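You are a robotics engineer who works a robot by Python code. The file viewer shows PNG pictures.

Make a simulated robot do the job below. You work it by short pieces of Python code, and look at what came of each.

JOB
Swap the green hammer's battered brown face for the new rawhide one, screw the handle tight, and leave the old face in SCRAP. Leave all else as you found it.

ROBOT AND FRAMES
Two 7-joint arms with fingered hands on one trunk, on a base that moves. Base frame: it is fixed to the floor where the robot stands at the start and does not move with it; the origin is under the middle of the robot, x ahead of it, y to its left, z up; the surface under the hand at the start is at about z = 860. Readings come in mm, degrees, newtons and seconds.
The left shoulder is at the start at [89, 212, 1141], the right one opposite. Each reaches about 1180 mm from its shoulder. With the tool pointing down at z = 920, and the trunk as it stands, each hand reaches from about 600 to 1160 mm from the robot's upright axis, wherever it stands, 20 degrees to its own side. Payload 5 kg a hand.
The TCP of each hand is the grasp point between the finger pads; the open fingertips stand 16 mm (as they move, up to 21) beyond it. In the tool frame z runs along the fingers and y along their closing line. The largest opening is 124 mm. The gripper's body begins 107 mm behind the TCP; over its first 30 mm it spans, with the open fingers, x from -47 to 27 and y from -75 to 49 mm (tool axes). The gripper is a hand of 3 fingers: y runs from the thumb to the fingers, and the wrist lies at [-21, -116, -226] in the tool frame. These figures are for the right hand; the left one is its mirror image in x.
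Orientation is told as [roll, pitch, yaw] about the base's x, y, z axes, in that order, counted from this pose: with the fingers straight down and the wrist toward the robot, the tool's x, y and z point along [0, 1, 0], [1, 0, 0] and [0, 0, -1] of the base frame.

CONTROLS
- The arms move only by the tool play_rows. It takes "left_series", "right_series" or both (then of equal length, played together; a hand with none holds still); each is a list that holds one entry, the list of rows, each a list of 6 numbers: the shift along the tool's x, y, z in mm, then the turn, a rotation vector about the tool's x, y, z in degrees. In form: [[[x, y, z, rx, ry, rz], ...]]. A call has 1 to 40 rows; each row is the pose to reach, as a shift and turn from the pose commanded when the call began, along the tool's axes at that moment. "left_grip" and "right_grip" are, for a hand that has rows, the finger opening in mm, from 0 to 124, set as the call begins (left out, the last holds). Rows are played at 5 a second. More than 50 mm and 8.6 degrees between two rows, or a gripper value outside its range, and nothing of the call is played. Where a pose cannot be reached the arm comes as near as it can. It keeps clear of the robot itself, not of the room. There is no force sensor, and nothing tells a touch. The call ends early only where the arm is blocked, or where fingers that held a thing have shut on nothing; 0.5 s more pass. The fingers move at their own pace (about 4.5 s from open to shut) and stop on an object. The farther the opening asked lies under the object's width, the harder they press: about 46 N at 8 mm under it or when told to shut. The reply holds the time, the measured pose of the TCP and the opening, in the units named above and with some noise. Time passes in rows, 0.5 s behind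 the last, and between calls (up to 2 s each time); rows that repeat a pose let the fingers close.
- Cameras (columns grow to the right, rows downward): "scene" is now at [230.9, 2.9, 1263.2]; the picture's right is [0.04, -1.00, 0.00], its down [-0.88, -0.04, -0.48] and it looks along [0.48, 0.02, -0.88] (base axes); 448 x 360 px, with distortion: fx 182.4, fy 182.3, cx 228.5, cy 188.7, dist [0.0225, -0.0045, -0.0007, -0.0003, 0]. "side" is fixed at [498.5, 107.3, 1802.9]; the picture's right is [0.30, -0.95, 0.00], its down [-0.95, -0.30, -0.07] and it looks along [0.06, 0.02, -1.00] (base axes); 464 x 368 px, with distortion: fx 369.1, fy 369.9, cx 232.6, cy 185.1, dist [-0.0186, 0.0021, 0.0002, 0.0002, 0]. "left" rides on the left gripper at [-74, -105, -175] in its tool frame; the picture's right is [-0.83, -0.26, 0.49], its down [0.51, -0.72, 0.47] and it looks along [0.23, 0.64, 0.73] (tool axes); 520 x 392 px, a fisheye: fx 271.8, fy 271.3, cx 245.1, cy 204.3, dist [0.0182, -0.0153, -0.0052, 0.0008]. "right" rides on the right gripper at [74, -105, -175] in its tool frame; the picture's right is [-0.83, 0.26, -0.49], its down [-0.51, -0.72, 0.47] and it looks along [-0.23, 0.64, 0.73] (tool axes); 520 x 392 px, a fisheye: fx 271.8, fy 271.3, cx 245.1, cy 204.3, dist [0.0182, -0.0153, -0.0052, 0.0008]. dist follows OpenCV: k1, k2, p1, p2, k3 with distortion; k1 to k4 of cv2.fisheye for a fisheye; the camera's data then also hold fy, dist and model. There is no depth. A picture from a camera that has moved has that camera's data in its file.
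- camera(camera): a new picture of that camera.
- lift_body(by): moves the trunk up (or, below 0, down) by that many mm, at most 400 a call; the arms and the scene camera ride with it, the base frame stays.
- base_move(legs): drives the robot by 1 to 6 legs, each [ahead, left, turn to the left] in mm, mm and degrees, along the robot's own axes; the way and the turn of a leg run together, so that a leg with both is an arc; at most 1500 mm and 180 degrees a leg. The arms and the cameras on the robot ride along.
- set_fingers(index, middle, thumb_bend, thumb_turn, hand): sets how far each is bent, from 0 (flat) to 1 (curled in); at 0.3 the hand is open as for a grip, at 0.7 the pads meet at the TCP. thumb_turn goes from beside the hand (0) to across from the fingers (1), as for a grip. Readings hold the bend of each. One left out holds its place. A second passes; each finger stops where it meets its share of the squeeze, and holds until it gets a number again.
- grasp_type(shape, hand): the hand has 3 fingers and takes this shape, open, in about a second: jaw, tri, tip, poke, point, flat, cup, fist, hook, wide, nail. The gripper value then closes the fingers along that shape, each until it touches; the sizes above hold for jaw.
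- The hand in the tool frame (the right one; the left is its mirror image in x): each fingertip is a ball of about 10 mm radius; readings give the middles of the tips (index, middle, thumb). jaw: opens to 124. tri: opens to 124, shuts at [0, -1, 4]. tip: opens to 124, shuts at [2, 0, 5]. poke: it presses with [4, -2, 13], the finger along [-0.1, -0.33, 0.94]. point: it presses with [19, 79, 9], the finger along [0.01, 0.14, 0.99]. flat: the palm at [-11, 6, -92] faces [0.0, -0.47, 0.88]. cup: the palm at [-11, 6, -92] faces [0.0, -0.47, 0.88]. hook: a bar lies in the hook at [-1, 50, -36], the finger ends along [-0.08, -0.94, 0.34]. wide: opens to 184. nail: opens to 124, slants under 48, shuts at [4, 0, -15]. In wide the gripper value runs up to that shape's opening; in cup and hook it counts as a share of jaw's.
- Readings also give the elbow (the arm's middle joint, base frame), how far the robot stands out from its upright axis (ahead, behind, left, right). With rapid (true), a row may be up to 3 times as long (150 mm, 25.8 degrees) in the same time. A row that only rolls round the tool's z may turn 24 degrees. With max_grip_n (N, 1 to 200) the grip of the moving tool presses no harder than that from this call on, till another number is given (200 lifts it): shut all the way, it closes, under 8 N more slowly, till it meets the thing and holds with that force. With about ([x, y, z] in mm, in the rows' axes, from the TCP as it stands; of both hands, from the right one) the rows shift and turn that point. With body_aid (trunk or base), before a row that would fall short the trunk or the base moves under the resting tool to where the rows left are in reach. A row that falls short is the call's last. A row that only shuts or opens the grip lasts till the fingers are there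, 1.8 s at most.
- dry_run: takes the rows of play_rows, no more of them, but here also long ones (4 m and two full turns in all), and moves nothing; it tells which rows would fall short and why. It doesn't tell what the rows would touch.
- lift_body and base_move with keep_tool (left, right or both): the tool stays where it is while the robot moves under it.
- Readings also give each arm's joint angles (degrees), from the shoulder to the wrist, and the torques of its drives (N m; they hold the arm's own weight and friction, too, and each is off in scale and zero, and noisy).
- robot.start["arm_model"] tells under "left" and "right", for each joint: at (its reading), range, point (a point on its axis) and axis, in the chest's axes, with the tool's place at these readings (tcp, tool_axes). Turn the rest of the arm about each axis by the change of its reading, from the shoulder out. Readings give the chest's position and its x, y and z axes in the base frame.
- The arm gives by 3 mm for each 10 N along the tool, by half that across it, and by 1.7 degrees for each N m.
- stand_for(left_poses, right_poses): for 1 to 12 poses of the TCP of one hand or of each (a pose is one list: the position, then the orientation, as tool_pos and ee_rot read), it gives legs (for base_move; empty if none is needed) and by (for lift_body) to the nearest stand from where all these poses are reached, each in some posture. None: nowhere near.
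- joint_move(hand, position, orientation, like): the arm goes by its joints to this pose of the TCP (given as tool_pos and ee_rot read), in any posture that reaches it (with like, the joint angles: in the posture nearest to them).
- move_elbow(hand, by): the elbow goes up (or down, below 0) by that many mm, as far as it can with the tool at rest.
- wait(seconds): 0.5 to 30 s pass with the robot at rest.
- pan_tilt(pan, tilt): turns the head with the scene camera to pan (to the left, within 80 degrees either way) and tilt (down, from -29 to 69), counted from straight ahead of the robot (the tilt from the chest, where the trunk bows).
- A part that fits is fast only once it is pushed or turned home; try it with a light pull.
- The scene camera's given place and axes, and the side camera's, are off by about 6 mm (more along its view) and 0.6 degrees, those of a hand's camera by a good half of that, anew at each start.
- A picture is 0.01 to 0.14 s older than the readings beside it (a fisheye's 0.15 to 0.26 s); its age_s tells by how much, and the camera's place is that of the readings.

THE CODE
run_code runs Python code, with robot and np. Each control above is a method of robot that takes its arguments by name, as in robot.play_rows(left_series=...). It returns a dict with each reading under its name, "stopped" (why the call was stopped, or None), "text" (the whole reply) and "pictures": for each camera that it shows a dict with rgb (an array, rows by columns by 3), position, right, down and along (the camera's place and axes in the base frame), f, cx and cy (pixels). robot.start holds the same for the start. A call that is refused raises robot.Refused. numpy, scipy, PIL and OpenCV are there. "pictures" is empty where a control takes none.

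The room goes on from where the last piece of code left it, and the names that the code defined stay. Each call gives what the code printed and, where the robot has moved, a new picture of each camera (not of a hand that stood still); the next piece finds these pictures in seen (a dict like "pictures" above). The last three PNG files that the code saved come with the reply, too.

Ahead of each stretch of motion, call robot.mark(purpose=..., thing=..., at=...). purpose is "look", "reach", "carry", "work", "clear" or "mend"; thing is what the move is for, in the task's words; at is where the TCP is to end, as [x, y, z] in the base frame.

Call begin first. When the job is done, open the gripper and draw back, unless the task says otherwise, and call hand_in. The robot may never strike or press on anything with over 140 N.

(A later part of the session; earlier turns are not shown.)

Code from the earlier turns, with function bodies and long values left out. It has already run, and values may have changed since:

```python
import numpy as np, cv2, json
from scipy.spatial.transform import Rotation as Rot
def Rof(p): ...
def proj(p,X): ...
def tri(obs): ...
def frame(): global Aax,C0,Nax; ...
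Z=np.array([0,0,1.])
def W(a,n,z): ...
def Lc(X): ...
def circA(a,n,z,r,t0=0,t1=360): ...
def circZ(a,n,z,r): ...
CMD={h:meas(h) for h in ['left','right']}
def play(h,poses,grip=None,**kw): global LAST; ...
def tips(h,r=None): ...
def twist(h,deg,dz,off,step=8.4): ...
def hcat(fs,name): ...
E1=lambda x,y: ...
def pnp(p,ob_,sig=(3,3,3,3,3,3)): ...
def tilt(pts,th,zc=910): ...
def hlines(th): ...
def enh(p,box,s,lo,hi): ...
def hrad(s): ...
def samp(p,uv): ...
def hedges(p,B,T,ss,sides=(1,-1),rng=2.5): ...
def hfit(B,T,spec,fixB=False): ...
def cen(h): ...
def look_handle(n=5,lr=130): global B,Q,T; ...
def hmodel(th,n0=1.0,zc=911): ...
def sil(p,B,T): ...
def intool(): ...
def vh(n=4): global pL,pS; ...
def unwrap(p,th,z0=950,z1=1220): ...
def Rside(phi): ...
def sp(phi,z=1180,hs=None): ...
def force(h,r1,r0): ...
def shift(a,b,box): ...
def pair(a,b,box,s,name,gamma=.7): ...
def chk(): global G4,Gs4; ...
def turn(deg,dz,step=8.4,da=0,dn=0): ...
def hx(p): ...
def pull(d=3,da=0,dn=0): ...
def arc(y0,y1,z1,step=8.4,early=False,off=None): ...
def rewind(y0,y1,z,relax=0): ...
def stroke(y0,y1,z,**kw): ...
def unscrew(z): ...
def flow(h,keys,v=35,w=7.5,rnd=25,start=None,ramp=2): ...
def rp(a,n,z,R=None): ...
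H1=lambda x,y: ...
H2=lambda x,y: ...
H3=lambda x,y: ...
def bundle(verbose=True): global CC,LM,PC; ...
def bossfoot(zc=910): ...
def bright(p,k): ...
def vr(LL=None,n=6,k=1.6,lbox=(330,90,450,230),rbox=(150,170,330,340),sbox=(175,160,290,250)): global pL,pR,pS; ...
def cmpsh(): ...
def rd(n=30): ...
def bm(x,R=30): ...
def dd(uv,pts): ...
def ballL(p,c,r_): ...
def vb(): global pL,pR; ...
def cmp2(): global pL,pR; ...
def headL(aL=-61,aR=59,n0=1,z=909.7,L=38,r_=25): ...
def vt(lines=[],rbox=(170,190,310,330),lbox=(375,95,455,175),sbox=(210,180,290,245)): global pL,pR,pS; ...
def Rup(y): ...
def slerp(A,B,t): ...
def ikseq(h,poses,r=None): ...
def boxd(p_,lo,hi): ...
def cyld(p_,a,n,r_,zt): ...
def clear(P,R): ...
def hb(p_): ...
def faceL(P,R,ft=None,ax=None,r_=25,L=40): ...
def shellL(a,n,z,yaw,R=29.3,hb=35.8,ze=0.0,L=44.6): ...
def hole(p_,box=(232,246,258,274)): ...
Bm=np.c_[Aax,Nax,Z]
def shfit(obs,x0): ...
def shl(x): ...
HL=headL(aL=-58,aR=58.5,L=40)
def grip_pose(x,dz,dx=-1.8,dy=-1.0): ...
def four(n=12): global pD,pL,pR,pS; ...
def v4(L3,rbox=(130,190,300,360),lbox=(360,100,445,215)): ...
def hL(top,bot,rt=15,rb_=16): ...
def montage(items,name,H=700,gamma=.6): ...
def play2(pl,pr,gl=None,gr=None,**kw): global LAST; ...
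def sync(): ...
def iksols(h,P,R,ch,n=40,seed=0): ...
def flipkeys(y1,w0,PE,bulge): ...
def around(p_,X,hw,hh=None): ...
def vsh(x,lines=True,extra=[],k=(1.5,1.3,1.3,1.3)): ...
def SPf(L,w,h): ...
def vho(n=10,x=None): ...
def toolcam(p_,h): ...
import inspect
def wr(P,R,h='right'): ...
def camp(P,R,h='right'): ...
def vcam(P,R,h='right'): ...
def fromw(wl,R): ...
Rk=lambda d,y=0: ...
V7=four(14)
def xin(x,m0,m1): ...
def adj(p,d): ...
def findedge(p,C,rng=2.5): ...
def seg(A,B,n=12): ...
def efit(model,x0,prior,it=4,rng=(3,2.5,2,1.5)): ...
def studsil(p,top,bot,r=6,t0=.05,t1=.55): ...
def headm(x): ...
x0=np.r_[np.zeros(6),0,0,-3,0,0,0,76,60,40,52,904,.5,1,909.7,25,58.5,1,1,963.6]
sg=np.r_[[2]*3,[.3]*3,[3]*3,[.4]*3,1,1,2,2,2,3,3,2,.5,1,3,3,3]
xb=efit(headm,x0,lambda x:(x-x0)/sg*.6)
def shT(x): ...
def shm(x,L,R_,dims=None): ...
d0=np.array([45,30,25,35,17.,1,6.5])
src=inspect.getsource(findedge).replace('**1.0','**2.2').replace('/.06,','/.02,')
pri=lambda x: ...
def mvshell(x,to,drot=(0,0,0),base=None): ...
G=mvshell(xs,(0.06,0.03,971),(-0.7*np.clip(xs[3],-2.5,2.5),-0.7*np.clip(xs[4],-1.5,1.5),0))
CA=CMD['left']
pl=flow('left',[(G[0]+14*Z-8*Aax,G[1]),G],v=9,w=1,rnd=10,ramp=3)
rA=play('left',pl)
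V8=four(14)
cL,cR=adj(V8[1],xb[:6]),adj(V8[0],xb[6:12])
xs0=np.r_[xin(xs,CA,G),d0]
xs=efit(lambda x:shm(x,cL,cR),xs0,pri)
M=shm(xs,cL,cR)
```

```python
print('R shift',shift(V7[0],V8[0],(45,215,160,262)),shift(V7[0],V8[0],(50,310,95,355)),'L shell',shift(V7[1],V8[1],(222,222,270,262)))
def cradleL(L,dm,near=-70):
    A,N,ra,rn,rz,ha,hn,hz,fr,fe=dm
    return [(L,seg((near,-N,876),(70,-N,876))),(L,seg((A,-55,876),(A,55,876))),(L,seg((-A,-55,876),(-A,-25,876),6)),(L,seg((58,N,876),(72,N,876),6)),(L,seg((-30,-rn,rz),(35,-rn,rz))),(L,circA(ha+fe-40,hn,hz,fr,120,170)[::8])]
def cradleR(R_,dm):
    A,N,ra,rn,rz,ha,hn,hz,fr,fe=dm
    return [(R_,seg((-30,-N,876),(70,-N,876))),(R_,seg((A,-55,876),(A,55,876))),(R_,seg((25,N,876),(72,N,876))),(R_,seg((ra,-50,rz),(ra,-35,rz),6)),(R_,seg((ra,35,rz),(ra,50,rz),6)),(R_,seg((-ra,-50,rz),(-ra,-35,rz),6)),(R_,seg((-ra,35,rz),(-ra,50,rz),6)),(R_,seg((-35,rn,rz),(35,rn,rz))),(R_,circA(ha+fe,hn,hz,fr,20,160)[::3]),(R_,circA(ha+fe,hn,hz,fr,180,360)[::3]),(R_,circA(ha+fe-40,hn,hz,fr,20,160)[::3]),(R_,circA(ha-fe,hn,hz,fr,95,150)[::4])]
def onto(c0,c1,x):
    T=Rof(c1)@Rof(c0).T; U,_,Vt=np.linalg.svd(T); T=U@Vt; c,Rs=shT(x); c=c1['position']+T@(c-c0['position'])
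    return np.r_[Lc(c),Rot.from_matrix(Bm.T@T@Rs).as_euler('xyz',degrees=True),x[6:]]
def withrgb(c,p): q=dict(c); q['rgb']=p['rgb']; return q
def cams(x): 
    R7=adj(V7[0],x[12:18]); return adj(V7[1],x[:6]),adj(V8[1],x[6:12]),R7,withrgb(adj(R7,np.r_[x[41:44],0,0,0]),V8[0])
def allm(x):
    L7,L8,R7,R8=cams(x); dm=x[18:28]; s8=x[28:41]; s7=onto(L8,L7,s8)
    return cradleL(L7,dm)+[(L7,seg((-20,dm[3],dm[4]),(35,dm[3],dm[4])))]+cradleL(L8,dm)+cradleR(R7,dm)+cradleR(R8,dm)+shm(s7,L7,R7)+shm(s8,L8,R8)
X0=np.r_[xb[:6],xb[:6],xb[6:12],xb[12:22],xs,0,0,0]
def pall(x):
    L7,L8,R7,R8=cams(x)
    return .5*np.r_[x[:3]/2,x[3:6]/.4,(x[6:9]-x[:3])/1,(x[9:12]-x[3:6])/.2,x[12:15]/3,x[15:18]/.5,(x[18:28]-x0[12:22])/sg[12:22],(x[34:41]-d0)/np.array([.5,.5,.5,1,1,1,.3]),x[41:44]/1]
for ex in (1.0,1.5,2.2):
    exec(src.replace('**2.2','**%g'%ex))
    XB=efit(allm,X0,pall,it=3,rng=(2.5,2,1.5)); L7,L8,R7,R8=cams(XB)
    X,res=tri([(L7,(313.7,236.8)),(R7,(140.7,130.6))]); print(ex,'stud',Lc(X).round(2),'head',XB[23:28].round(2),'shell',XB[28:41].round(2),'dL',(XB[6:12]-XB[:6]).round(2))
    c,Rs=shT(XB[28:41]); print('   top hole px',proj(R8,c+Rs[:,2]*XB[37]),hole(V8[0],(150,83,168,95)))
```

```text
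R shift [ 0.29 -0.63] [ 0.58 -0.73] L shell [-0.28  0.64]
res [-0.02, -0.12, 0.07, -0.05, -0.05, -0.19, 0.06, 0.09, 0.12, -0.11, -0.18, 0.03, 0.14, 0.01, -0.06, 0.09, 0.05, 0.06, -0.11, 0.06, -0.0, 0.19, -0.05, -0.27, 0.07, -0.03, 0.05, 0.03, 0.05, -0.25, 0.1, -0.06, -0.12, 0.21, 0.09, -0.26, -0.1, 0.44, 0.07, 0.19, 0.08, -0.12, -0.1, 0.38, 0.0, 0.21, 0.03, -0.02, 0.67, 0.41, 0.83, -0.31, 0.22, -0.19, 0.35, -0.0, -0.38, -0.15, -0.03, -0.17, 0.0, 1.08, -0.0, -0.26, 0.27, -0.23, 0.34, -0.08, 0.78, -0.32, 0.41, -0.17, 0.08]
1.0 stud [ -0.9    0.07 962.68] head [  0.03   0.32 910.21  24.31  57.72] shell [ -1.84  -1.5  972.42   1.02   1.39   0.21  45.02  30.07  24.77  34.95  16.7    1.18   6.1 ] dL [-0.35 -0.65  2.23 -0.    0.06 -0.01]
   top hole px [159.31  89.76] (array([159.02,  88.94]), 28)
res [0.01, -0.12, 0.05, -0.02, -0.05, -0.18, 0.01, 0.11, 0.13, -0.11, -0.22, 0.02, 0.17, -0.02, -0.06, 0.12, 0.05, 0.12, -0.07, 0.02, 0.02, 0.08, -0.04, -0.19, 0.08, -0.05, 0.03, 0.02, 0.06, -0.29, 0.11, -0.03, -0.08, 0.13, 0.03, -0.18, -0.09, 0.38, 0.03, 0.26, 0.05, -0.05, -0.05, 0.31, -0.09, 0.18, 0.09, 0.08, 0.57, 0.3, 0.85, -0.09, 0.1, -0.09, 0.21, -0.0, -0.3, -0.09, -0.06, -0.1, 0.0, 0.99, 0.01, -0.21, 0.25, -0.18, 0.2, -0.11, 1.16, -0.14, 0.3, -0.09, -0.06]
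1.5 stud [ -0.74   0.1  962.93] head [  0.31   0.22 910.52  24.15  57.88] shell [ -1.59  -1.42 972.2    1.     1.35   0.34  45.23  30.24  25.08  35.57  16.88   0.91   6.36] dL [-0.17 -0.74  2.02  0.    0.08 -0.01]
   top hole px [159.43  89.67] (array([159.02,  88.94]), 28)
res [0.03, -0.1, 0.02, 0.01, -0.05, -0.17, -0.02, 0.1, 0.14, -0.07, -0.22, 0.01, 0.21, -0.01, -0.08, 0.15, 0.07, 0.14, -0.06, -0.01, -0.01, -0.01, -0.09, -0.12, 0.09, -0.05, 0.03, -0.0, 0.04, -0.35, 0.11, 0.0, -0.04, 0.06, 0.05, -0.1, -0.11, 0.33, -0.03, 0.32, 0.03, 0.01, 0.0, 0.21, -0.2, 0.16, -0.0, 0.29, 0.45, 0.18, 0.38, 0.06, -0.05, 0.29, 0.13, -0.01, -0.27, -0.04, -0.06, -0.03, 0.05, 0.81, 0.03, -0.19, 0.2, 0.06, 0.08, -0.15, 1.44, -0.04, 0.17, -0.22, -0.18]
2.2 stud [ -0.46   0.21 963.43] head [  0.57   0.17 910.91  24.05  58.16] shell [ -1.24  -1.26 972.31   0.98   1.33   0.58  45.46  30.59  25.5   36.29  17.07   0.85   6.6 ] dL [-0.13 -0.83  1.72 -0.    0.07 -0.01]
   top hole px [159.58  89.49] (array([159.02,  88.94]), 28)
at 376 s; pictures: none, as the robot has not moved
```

```python
exec(src.replace('**2.2','**1.5'))
XB=efit(allm,X0,pall,it=3,rng=(2.5,2,1.5)); L7,L8,R7,R8=cams(XB); STUD=Lc(tri([(L7,(313.7,236.8)),(R7,(140.7,130.6))])[0]); s8=XB[28:41].copy(); DM=XB[18:28].copy()
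C8=CMD['left']
def locate(V,guess):
    def m(x):
        L=adj(V[1],x[:6]); R_=withrgb(adj(R8,np.r_[x[6:9],0,0,0]),V[0]); s=np.r_[x[9:15],s8[6:]]
        return cradleL(L,DM)[:5]+cradleR(R_,DM)[:10]+shm(s,L,R_)
    y0=np.r_[XB[6:12],0,0,0,guess[:6]]
    def pr_(x):
        L=adj(V[1],x[:6]); s=onto(L8,L,s8)
        return .5*np.r_[(x[:3]-y0[:3])/1.5,(x[3:6]-y0[3:6])/.15,x[6:9]/1.,(x[9:12]-s[:3])/1.,(x[12:15]-s[3:6])/1.]
    y=efit(m,y0,pr_,it=4); return adj(V[1],y[:6]),withrgb(adj(R8,np.r_[y[6:9],0,0,0]),V[0]),np.r_[y[9:15],s8[6:]]
G=mvshell(s8,STUD+[0,0,-3],(-1.0,-1.3,-0.3))
robot.mark(purpose='carry',thing='upper shell onto the stud',at=list(map(float,G[0])))
pl=[((C8[0]+G[0]+10*Z)/2,slerp(C8[1],G[1],.5))]+[(G[0]+h*Z,G[1]) for h in (9.5,7.5,5.5,4,2.7,1.5,.5,0,0)]
rB=play('left',pl); force('left',rB,rA)
V9=four(14)
L9,R9,s9=locate(V9,xin(s8,C8,G)+[0,0,1.5,0,0,0]); print('rel stud',(s9[:3]-STUD).round(2),s9[3:6].round(2))
M=shm(s9,L9,R9)
montage([(bright(R9,1.6),(90,75,200,185),[c for p,c in M if p is R9]+[circZ(*STUD,6)]),(bright(L9,1.3),(200,180,345,325),[c for p,c in M if p is L9])],'a.png',H=900)
```

```text
res [0.01, -0.12, 0.05, -0.02, -0.05, -0.18, 0.01, 0.11, 0.13, -0.11, -0.22, 0.02, 0.17, -0.02, -0.06, 0.12, 0.05, 0.12, -0.07, 0.02, 0.02, 0.08, -0.04, -0.19, 0.08, -0.05, 0.03, 0.02, 0.06, -0.29, 0.11, -0.03, -0.08, 0.13, 0.03, -0.18, -0.09, 0.38, 0.03, 0.26, 0.05, -0.05, -0.05, 0.31, -0.09, 0.18, 0.09, 0.08, 0.57, 0.3, 0.85, -0.09, 0.1, -0.09, 0.21, -0.0, -0.3, -0.09, -0.06, -0.1, 0.0, 0.99, 0.01, -0.21, 0.25, -0.18, 0.2, -0.11, 1.16, -0.14, 0.3, -0.09, -0.06]
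left t 378.0 stop None loc [  1.01  -0.29 963.5 ] rpy [-2.9, -0.1, 15.4] d [ 1.19 -0.05  0.14] drot [ 0.01  0.04 -0.29] w 55.2
   tips [[-8.1, 37.3, 4.9], [16.2, 37.6, 4.0], [0.2, -39.0, 4.2]] q [136.7, 12.1, -101.1, 89.0, 66.2, -72.3, 84.2] tq [51.36, 2.16, 19.05, -5.75, -1.75, 0.7, 0.2] chest [-237.2, 92.3, 1149.5]
dtq [-0.35 -0.25 -0.4  -0.4   0.01  0.03  0.07] F(a,n,z) by hand [ 0.42  0.59 -0.85] Mz(tool) -0.07
res [0.1, 0.06, -0.19, -0.45, -0.07, -0.1, 0.04, 0.17, 0.12, -0.36, 0.25, -0.04, 0.12, 0.12, -0.02, 0.2, -0.1, 0.2, 0.05, -0.09, 0.12, 0.75, 0.02, -0.09, 0.18, 0.06, 0.45, 0.0, 0.74, -0.18, 0.2, -0.13, 0.1]
rel stud [-0.05  1.13 -2.84] [-0.13  0.16 -0.47]
at 378 s; pictures: scene, left, side, a.png
```

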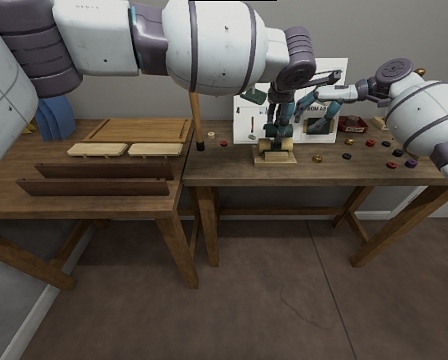

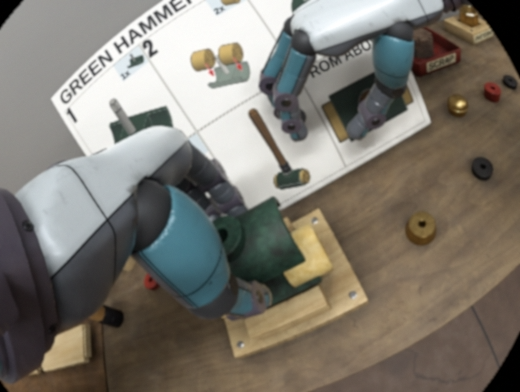

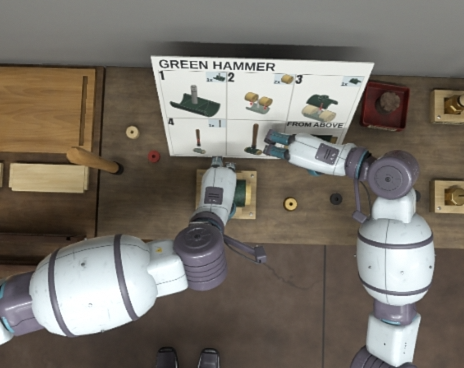

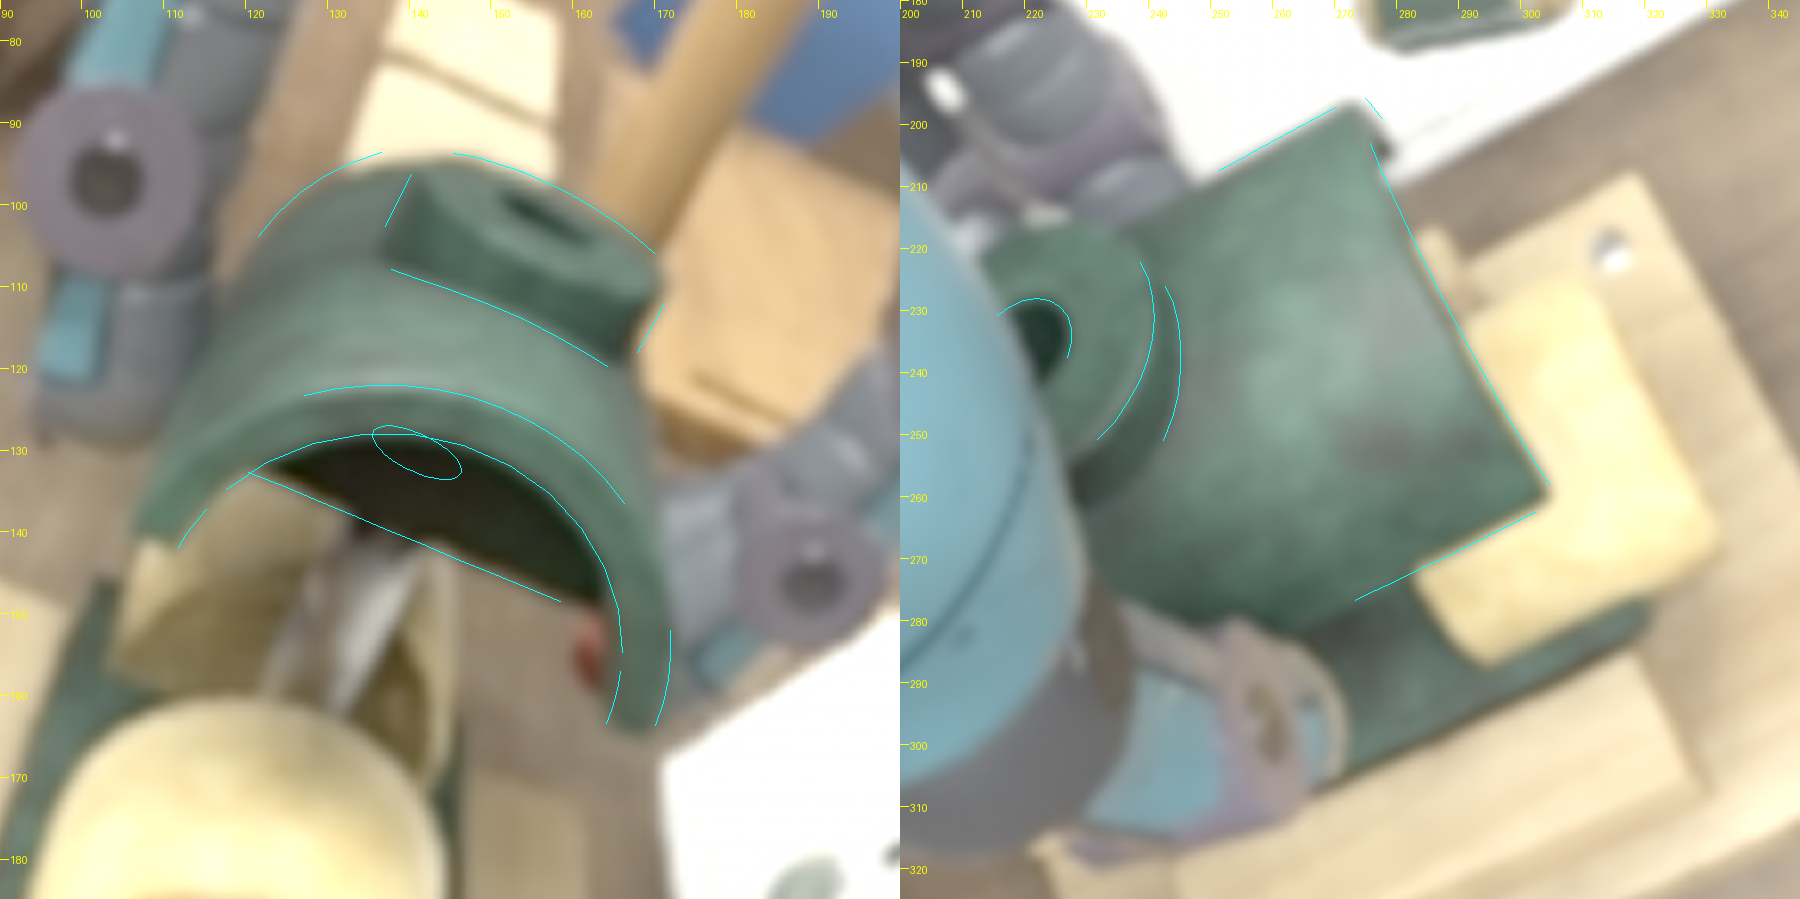

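```python
C9=CMD['left']
G=mvshell(s9,s9[:3]+[0,-0.8,-9],(0,0,0.3))
robot.mark(purpose='carry',thing='upper shell onto the stud',at=list(map(float,G[0])))
pl=flow('left',[G],v=2.2,w=1,rnd=0,ramp=1); pl.append(pl[-1])
rC=play('left',pl); force('left',rC,rA)
V10=four(12)
L10,R10,s10=locate(V10,xin(s9,C9,G)); print('rel stud',(s10[:3]-STUD).round(2),s10[3:6].round(2))
print('L shell',shift(V9[1],V10[1],(222,222,270,262)))
M=shm(s10,L10,R10)
montage([(bright(R10,1.6),(80,85,200,205),[c for p,c in M if p is R10]+[circZ(*STUD,6)]),(bright(L10,1.3),(200,180,345,325),[c for p,c in M if p is L10])],'a.png',H=900)
```

```text
left t 379.6 stop None loc [ -0.14   0.45 953.3 ] rpy [-2.8, 0.0, 16.1] d [ 0.03  1.48 -1.06] drot [0.07 0.16 0.11] w 55.2
   tips [[-8.1, 37.3, 4.9], [16.2, 37.6, 4.0], [0.2, -39.0, 4.2]] q [136.0, 12.0, -101.4, 89.1, 65.5, -72.3, 85.1] tq [52.37, 1.32, 19.29, -5.51, -1.63, 0.5, 0.14] chest [-237.5, 92.4, 1149.5]
dtq [ 0.66 -1.09 -0.16 -0.16  0.13 -0.17  0.01] F(a,n,z) by hand [-0.42 -0.88  0.4 ] Mz(tool) -0.05
res [0.06, -0.02, 0.04, -0.11, 0.12, -0.12, 0.04, -0.06, 0.04, -0.49, 0.12, 0.42, 0.06, 0.1, -0.0, 0.29, -0.3, 0.07, 0.02, -0.1, 0.12, 0.65, -0.19, -0.18, 0.11, 0.13, 0.57, -0.25, 0.81, 0.56, 0.16, -0.43, -0.05]
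rel stud [ -1.02   0.5  -12.85] [-0.09  0.24  0.1 ]
L shell [-0.01  0.1 ]
at 380 s; pictures: scene, left, side, a.png
```

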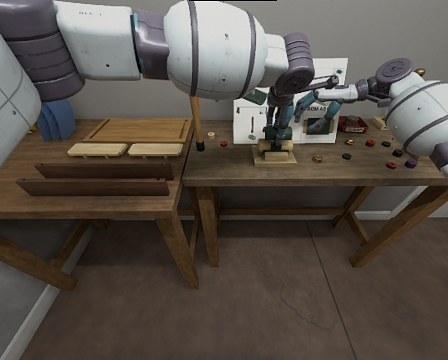

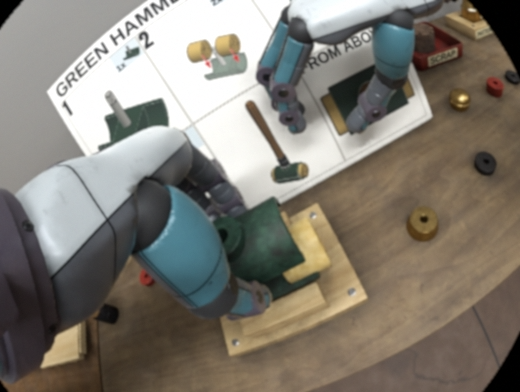

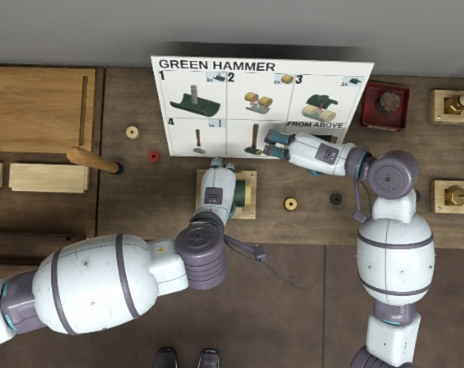

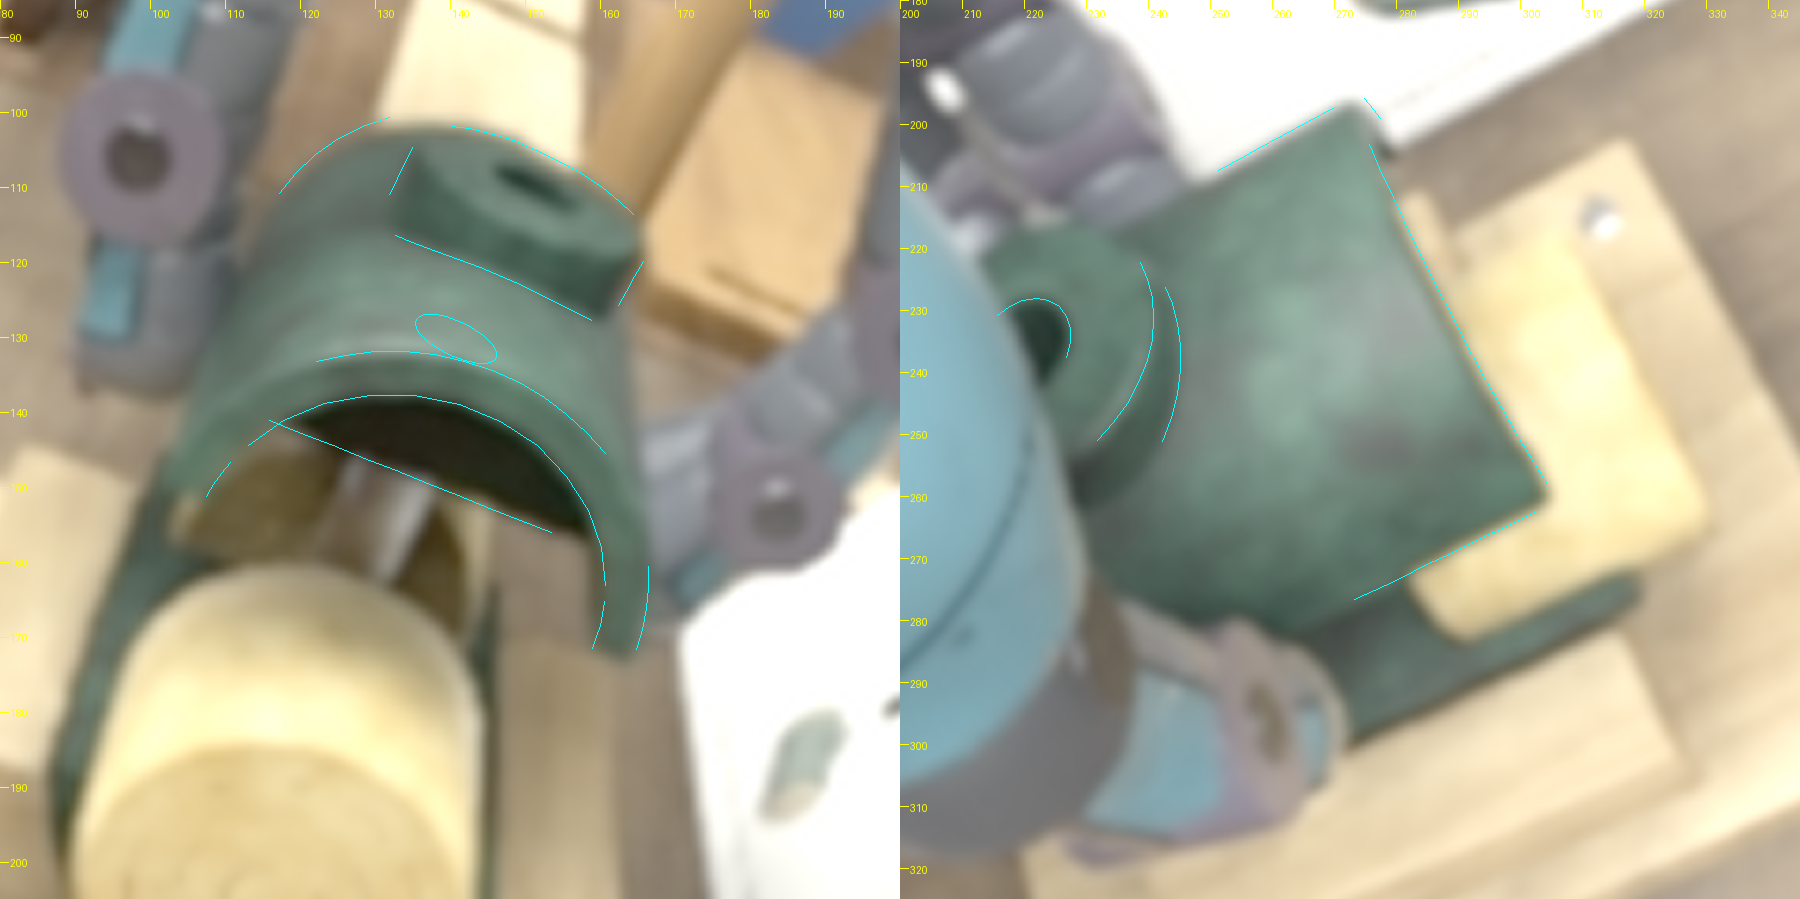

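```python
C10=CMD['left']
G=mvshell(s10,[STUD[0]+.2,STUD[1]+.1,930],(0,0,0))
robot.mark(purpose='carry',thing='upper shell onto the stud',at=list(map(float,G[0])))
pl=flow('left',[(G[0]+12*Z,G[1]),G],v=3,w=1,rnd=2,ramp=2); pl.append(pl[-1])
rD=play('left',pl); force('left',rD,rA)
V11=four(12)
L11,R11,s11=locate(V11,xin(s10,C10,G)); print('rel stud',(s11[:3]-STUD).round(2),s11[:6].round(2))
print('L shell',shift(V9[1],V11[1],(222,222,270,262)))
M=shm(s11,L11,R11)
montage([(bright(R11,1.6),(60,100,190,230),[c for p,c in M if p is R11]+[circZ(*STUD,6)]),(bright(L11,1.3),(200,180,345,325),[c for p,c in M if p is L11])],'a.png',H=900)
print([Lc(t).round(1) for t in tips('left')])
```

```text
left t 382.0 stop None loc [ -0.22  -0.98 934.2 ] rpy [-2.8, 0.0, 16.1] d [-1.28  0.45 -0.08] drot [0.07 0.16 0.11] w 55.2
   tips [[-8.1, 37.3, 4.9], [16.2, 37.6, 4.0], [0.8, -38.9, 3.7]] q [135.0, 11.8, -102.6, 89.3, 64.3, -71.3, 86.3] tq [51.52, 0.91, 19.53, -4.74, -1.28, 0.81, 0.19] chest [-237.4, 93.7, 1150.0]
dtq [-0.19 -1.5   0.08  0.61  0.48  0.14  0.06] F(a,n,z) by hand [ 0.83 -1.83 -0.23] Mz(tool) -0.08
res [0.14, -0.0, 0.01, -0.09, 0.02, -0.14, -0.0, 0.03, -0.04, 0.42, 0.17, -0.07, -0.17, 0.15, -0.01, 0.13, -0.28, -0.01, 0.14, 0.07, 0.12, -0.08, -0.03, 0.26, 0.16, -0.29, 0.46, -0.31, 0.72, 0.75, 0.14, -0.31, 0.36]
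rel stud [  0.4    0.26 -31.23] [ -0.34   0.36 931.7    0.5    0.38  -0.78]
L shell [-0.42 -0.04]
[array([  7.7,  36.4, 929.7]), array([-16.6,  36.4, 929.4]), array([ -0.4, -39.9, 930.5])]
at 382 s; pictures: scene, left, side, a.png
```

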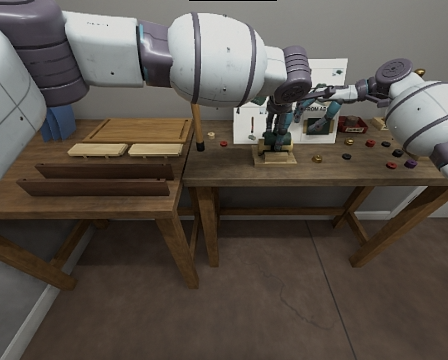

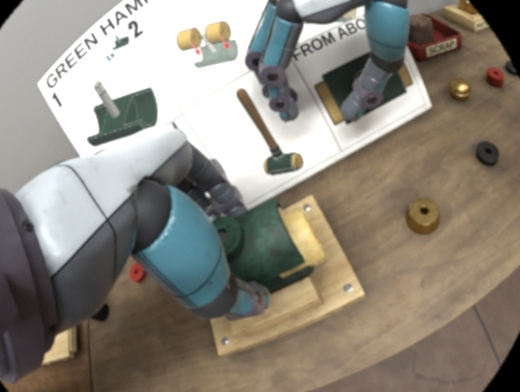

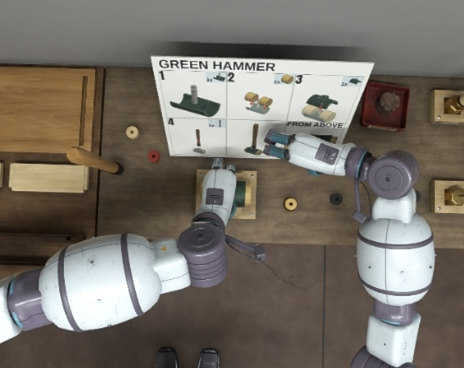

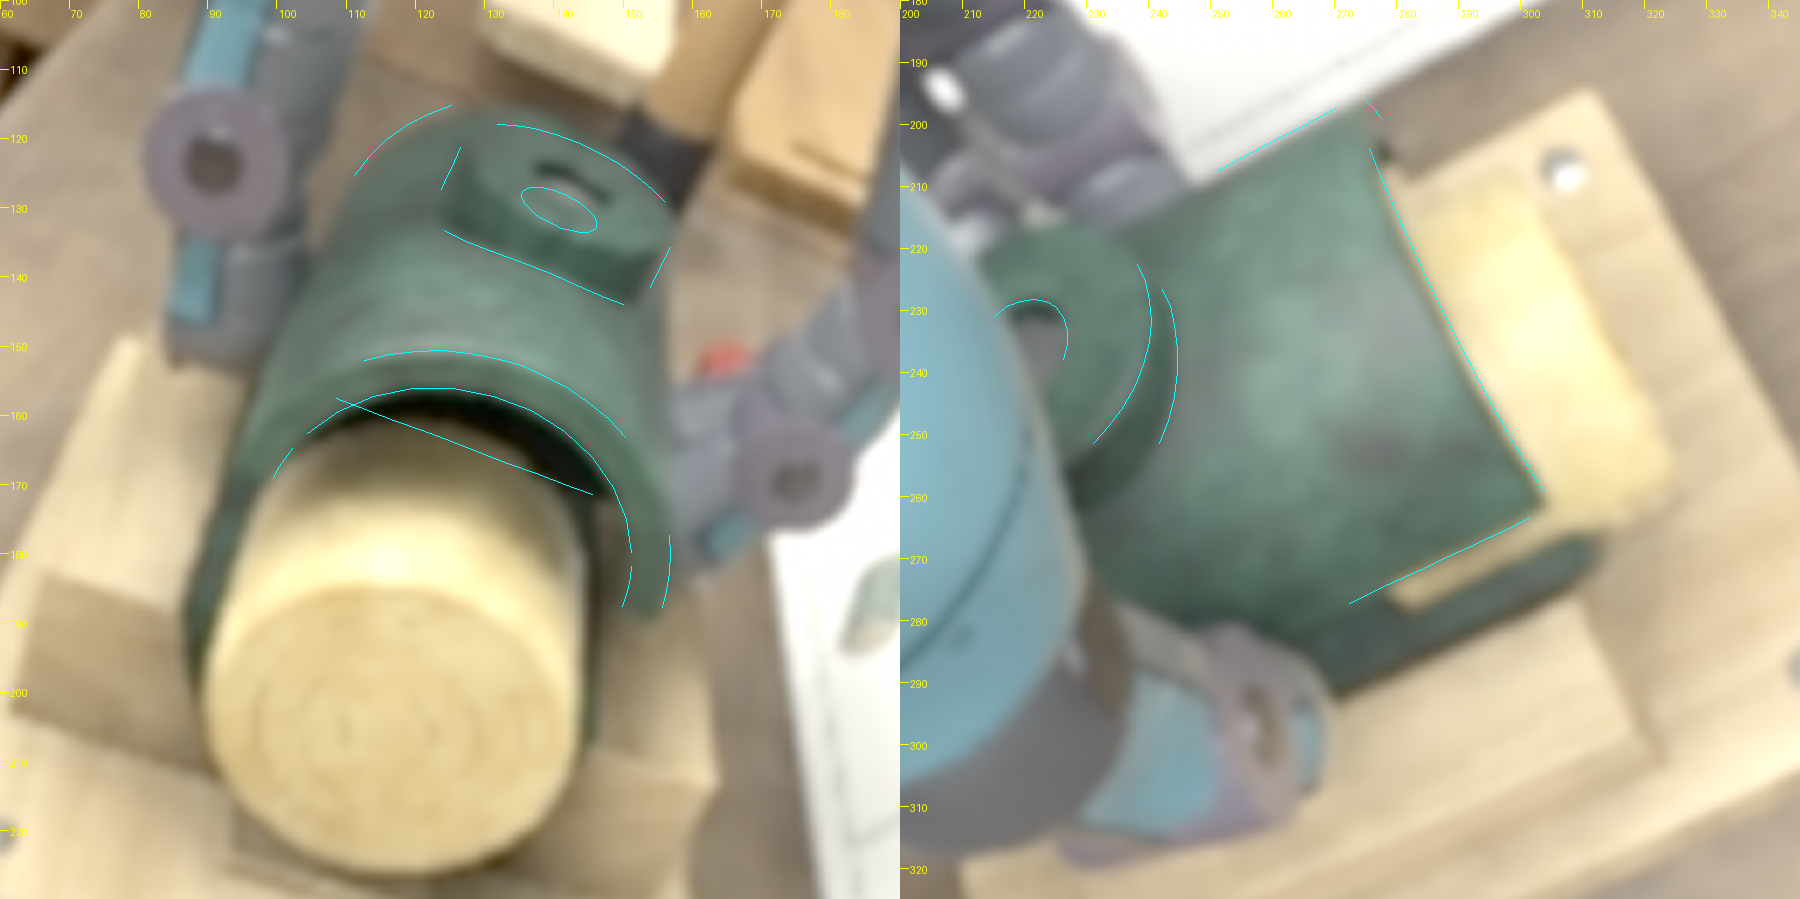

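```python
C11=CMD['left']
G=mvshell(s11,s11[:3]+[0,0.3,-12],(0,0,0.4))
robot.mark(purpose='carry',thing='upper shell onto the stud',at=list(map(float,G[0])))
pl=flow('left',[G],v=2.6,w=1,rnd=0,ramp=2); pl.append(pl[-1])
rE=play('left',pl); force('left',rE,rA)
V12=four(12)
L12,R12,s12=locate(V12,xin(s11,C11,G)); print(s12[:6].round(2))
print('L shell',shift(V9[1],V12[1],(232,222,270,262)))
montage([(bright(R12,1.6),(60,105,190,235),[]),(bright(L12,1.3),(200,180,345,325),[])],'a.png',H=900)
print([Lc(t).round(1) for t in tips('left')])
```

```text
left t 383.9 stop None loc [ -0.06  -0.41 922.1 ] rpy [-2.8, 0.0, 16.6] d [-1.13  0.72 -0.18] drot [0.07 0.16 0.21] w 55.2
   tips [[-8.1, 37.3, 4.9], [16.2, 37.6, 4.0], [0.3, -39.0, 3.7]] q [134.2, 11.6, -102.9, 89.2, 63.3, -71.4, 87.2] tq [51.65, -0.55, 19.72, -3.94, -1.5, 1.22, 0.37] chest [-237.6, 93.9, 1150.0]
dtq [-0.06 -2.96  0.27  1.41  0.26  0.55  0.24] F(a,n,z) by hand [ 2.87 -0.69 -0.51] Mz(tool) -0.16
res [0.13, -0.01, 0.01, -0.08, 0.12, -0.11, 0.05, -0.03, -0.04, 0.21, 0.54, 0.07, 0.1, 0.17, -0.02, 0.17, -0.22, 0.22, 0.39, -0.07, 0.11, 0.32, 0.12, -0.41, 0.1, 0.01, 0.39, -0.21, 0.45, -0.02, 0.34, -0.06, 0.13]
[ -0.15   0.24 919.68  -0.03  -0.06   0.06]
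L shell [-0.12  0.17]
[array([  7.6,  37. , 917.6]), array([-16.8,  36.9, 917.3]), array([  0.6, -39.4, 918.4])]
at 384 s; pictures: scene, left, side, a.png
```

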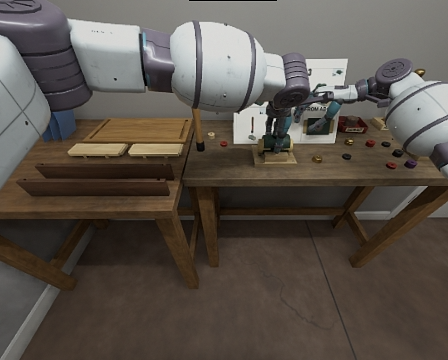

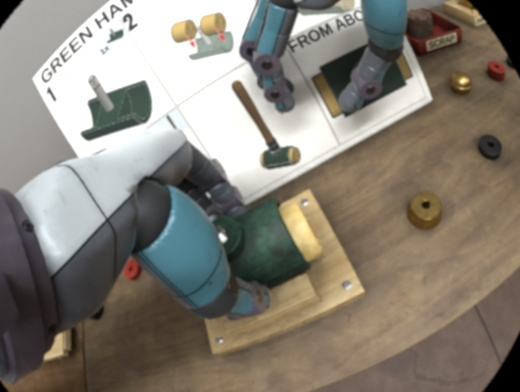

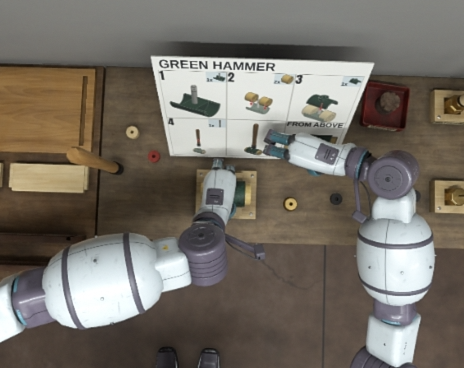

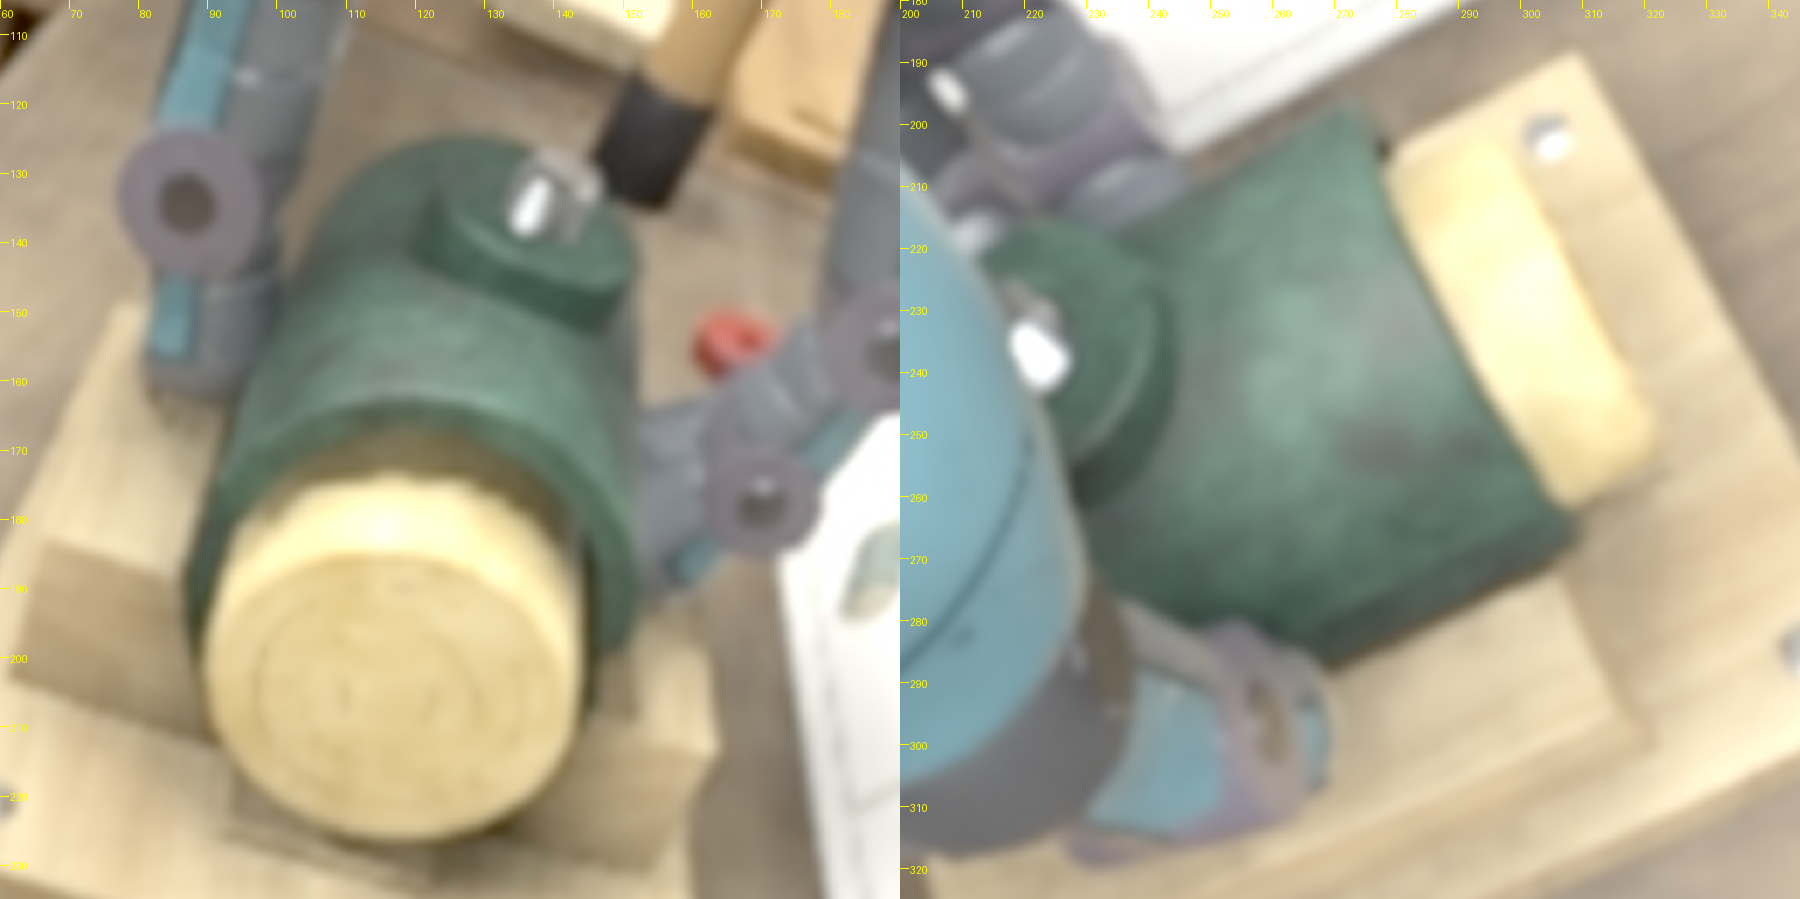

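```python
P,R=CMD['left']
robot.mark(purpose='carry',thing='upper shell onto the stud',at=list(map(float,P-3*Z)))
rF=play('left',[(P-1.5*Z,R),(P-3*Z,R)]); force('left',rF,rA)
robot.mark(purpose='clear',thing='upper shell of the hammer head',at=list(map(float,P-3*Z)))
rG=play('left',[CMD['left']]*2,grip=67); force('left',rG,rA)
V13=four(12)
R13=withrgb(R12,V13[0])
s13=efit(lambda x:[m for i,m in enumerate(shm(np.r_[x,s8[6:]],None,R13)) if i in (0,2,4,8,9,10)],np.r_[0,0,911.5,0,0,0],lambda x:(x-np.r_[-.1,.2,911.5,0,0,0])/np.array([.3,.5,5,1,1,1]))
print(s13.round(2),shift(V12[0],V13[0],(45,215,160,262)))
montage([(bright(R13,1.6),(60,105,190,235),[]),(bright(V13[1],1.3),(200,180,345,325),[])],'a.png',H=900)
print([Lc(t).round(1) for t in tips('left')])
```

```text
left t 384.5 stop None loc [ -1.1  -2.3 922.9] rpy [-2.9, -0.3, 16.5] d [-2.17 -1.17  3.62] drot [ 0.06 -0.15  0.11] w 55.3
   tips [[-8.1, 37.3, 4.9], [14.7, 38.0, 3.8], [0.3, -39.0, 3.7]] q [134.1, 11.7, -102.9, 89.4, 63.0, -71.3, 87.3] tq [47.03, -0.66, 16.93, -3.28, -0.66, 0.91, 0.25] chest [-237.8, 93.7, 1150.1]
dtq [-4.68 -3.07 -2.52  2.07  1.1   0.24  0.12] F(a,n,z) by hand [ 2.38 -1.77 -6.16] Mz(tool) -0.18
left t 386.0 stop None loc [  1.48  -0.83 921.4 ] rpy [-2.9, -0.3, 16.7] d [0.41 0.29 2.12] drot [ 0.06 -0.15  0.31] w 67.6
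   tips [[-8.7, 41.8, 5.0], [16.5, 44.4, 3.9], [0.1, -44.8, 3.7]] q [134.0, 11.5, -102.9, 89.2, 63.0, -71.4, 87.4] tq [45.88, 1.15, 14.8, -3.53, -0.91, 0.35, 0.16] chest [-238.3, 93.7, 1151.3]
dtq [-5.83 -1.26 -4.65  1.82  0.85 -0.32  0.03] F(a,n,z) by hand [ 0.41 -0.03 -8.44] Mz(tool) -0.16
res [-0.3, 0.35, 0.17, 0.17, -0.42, 0.02]
[ -0.1    0.98 911.28  -1.23  -0.04  -0.41] [0.49 0.44]
[array([  9.5,  41.2, 917.1]), array([-15.7,  43.2, 916.9]), array([  2.5, -45.6, 917.5])]
at 386 s; pictures: scene, left, side, a.png
```

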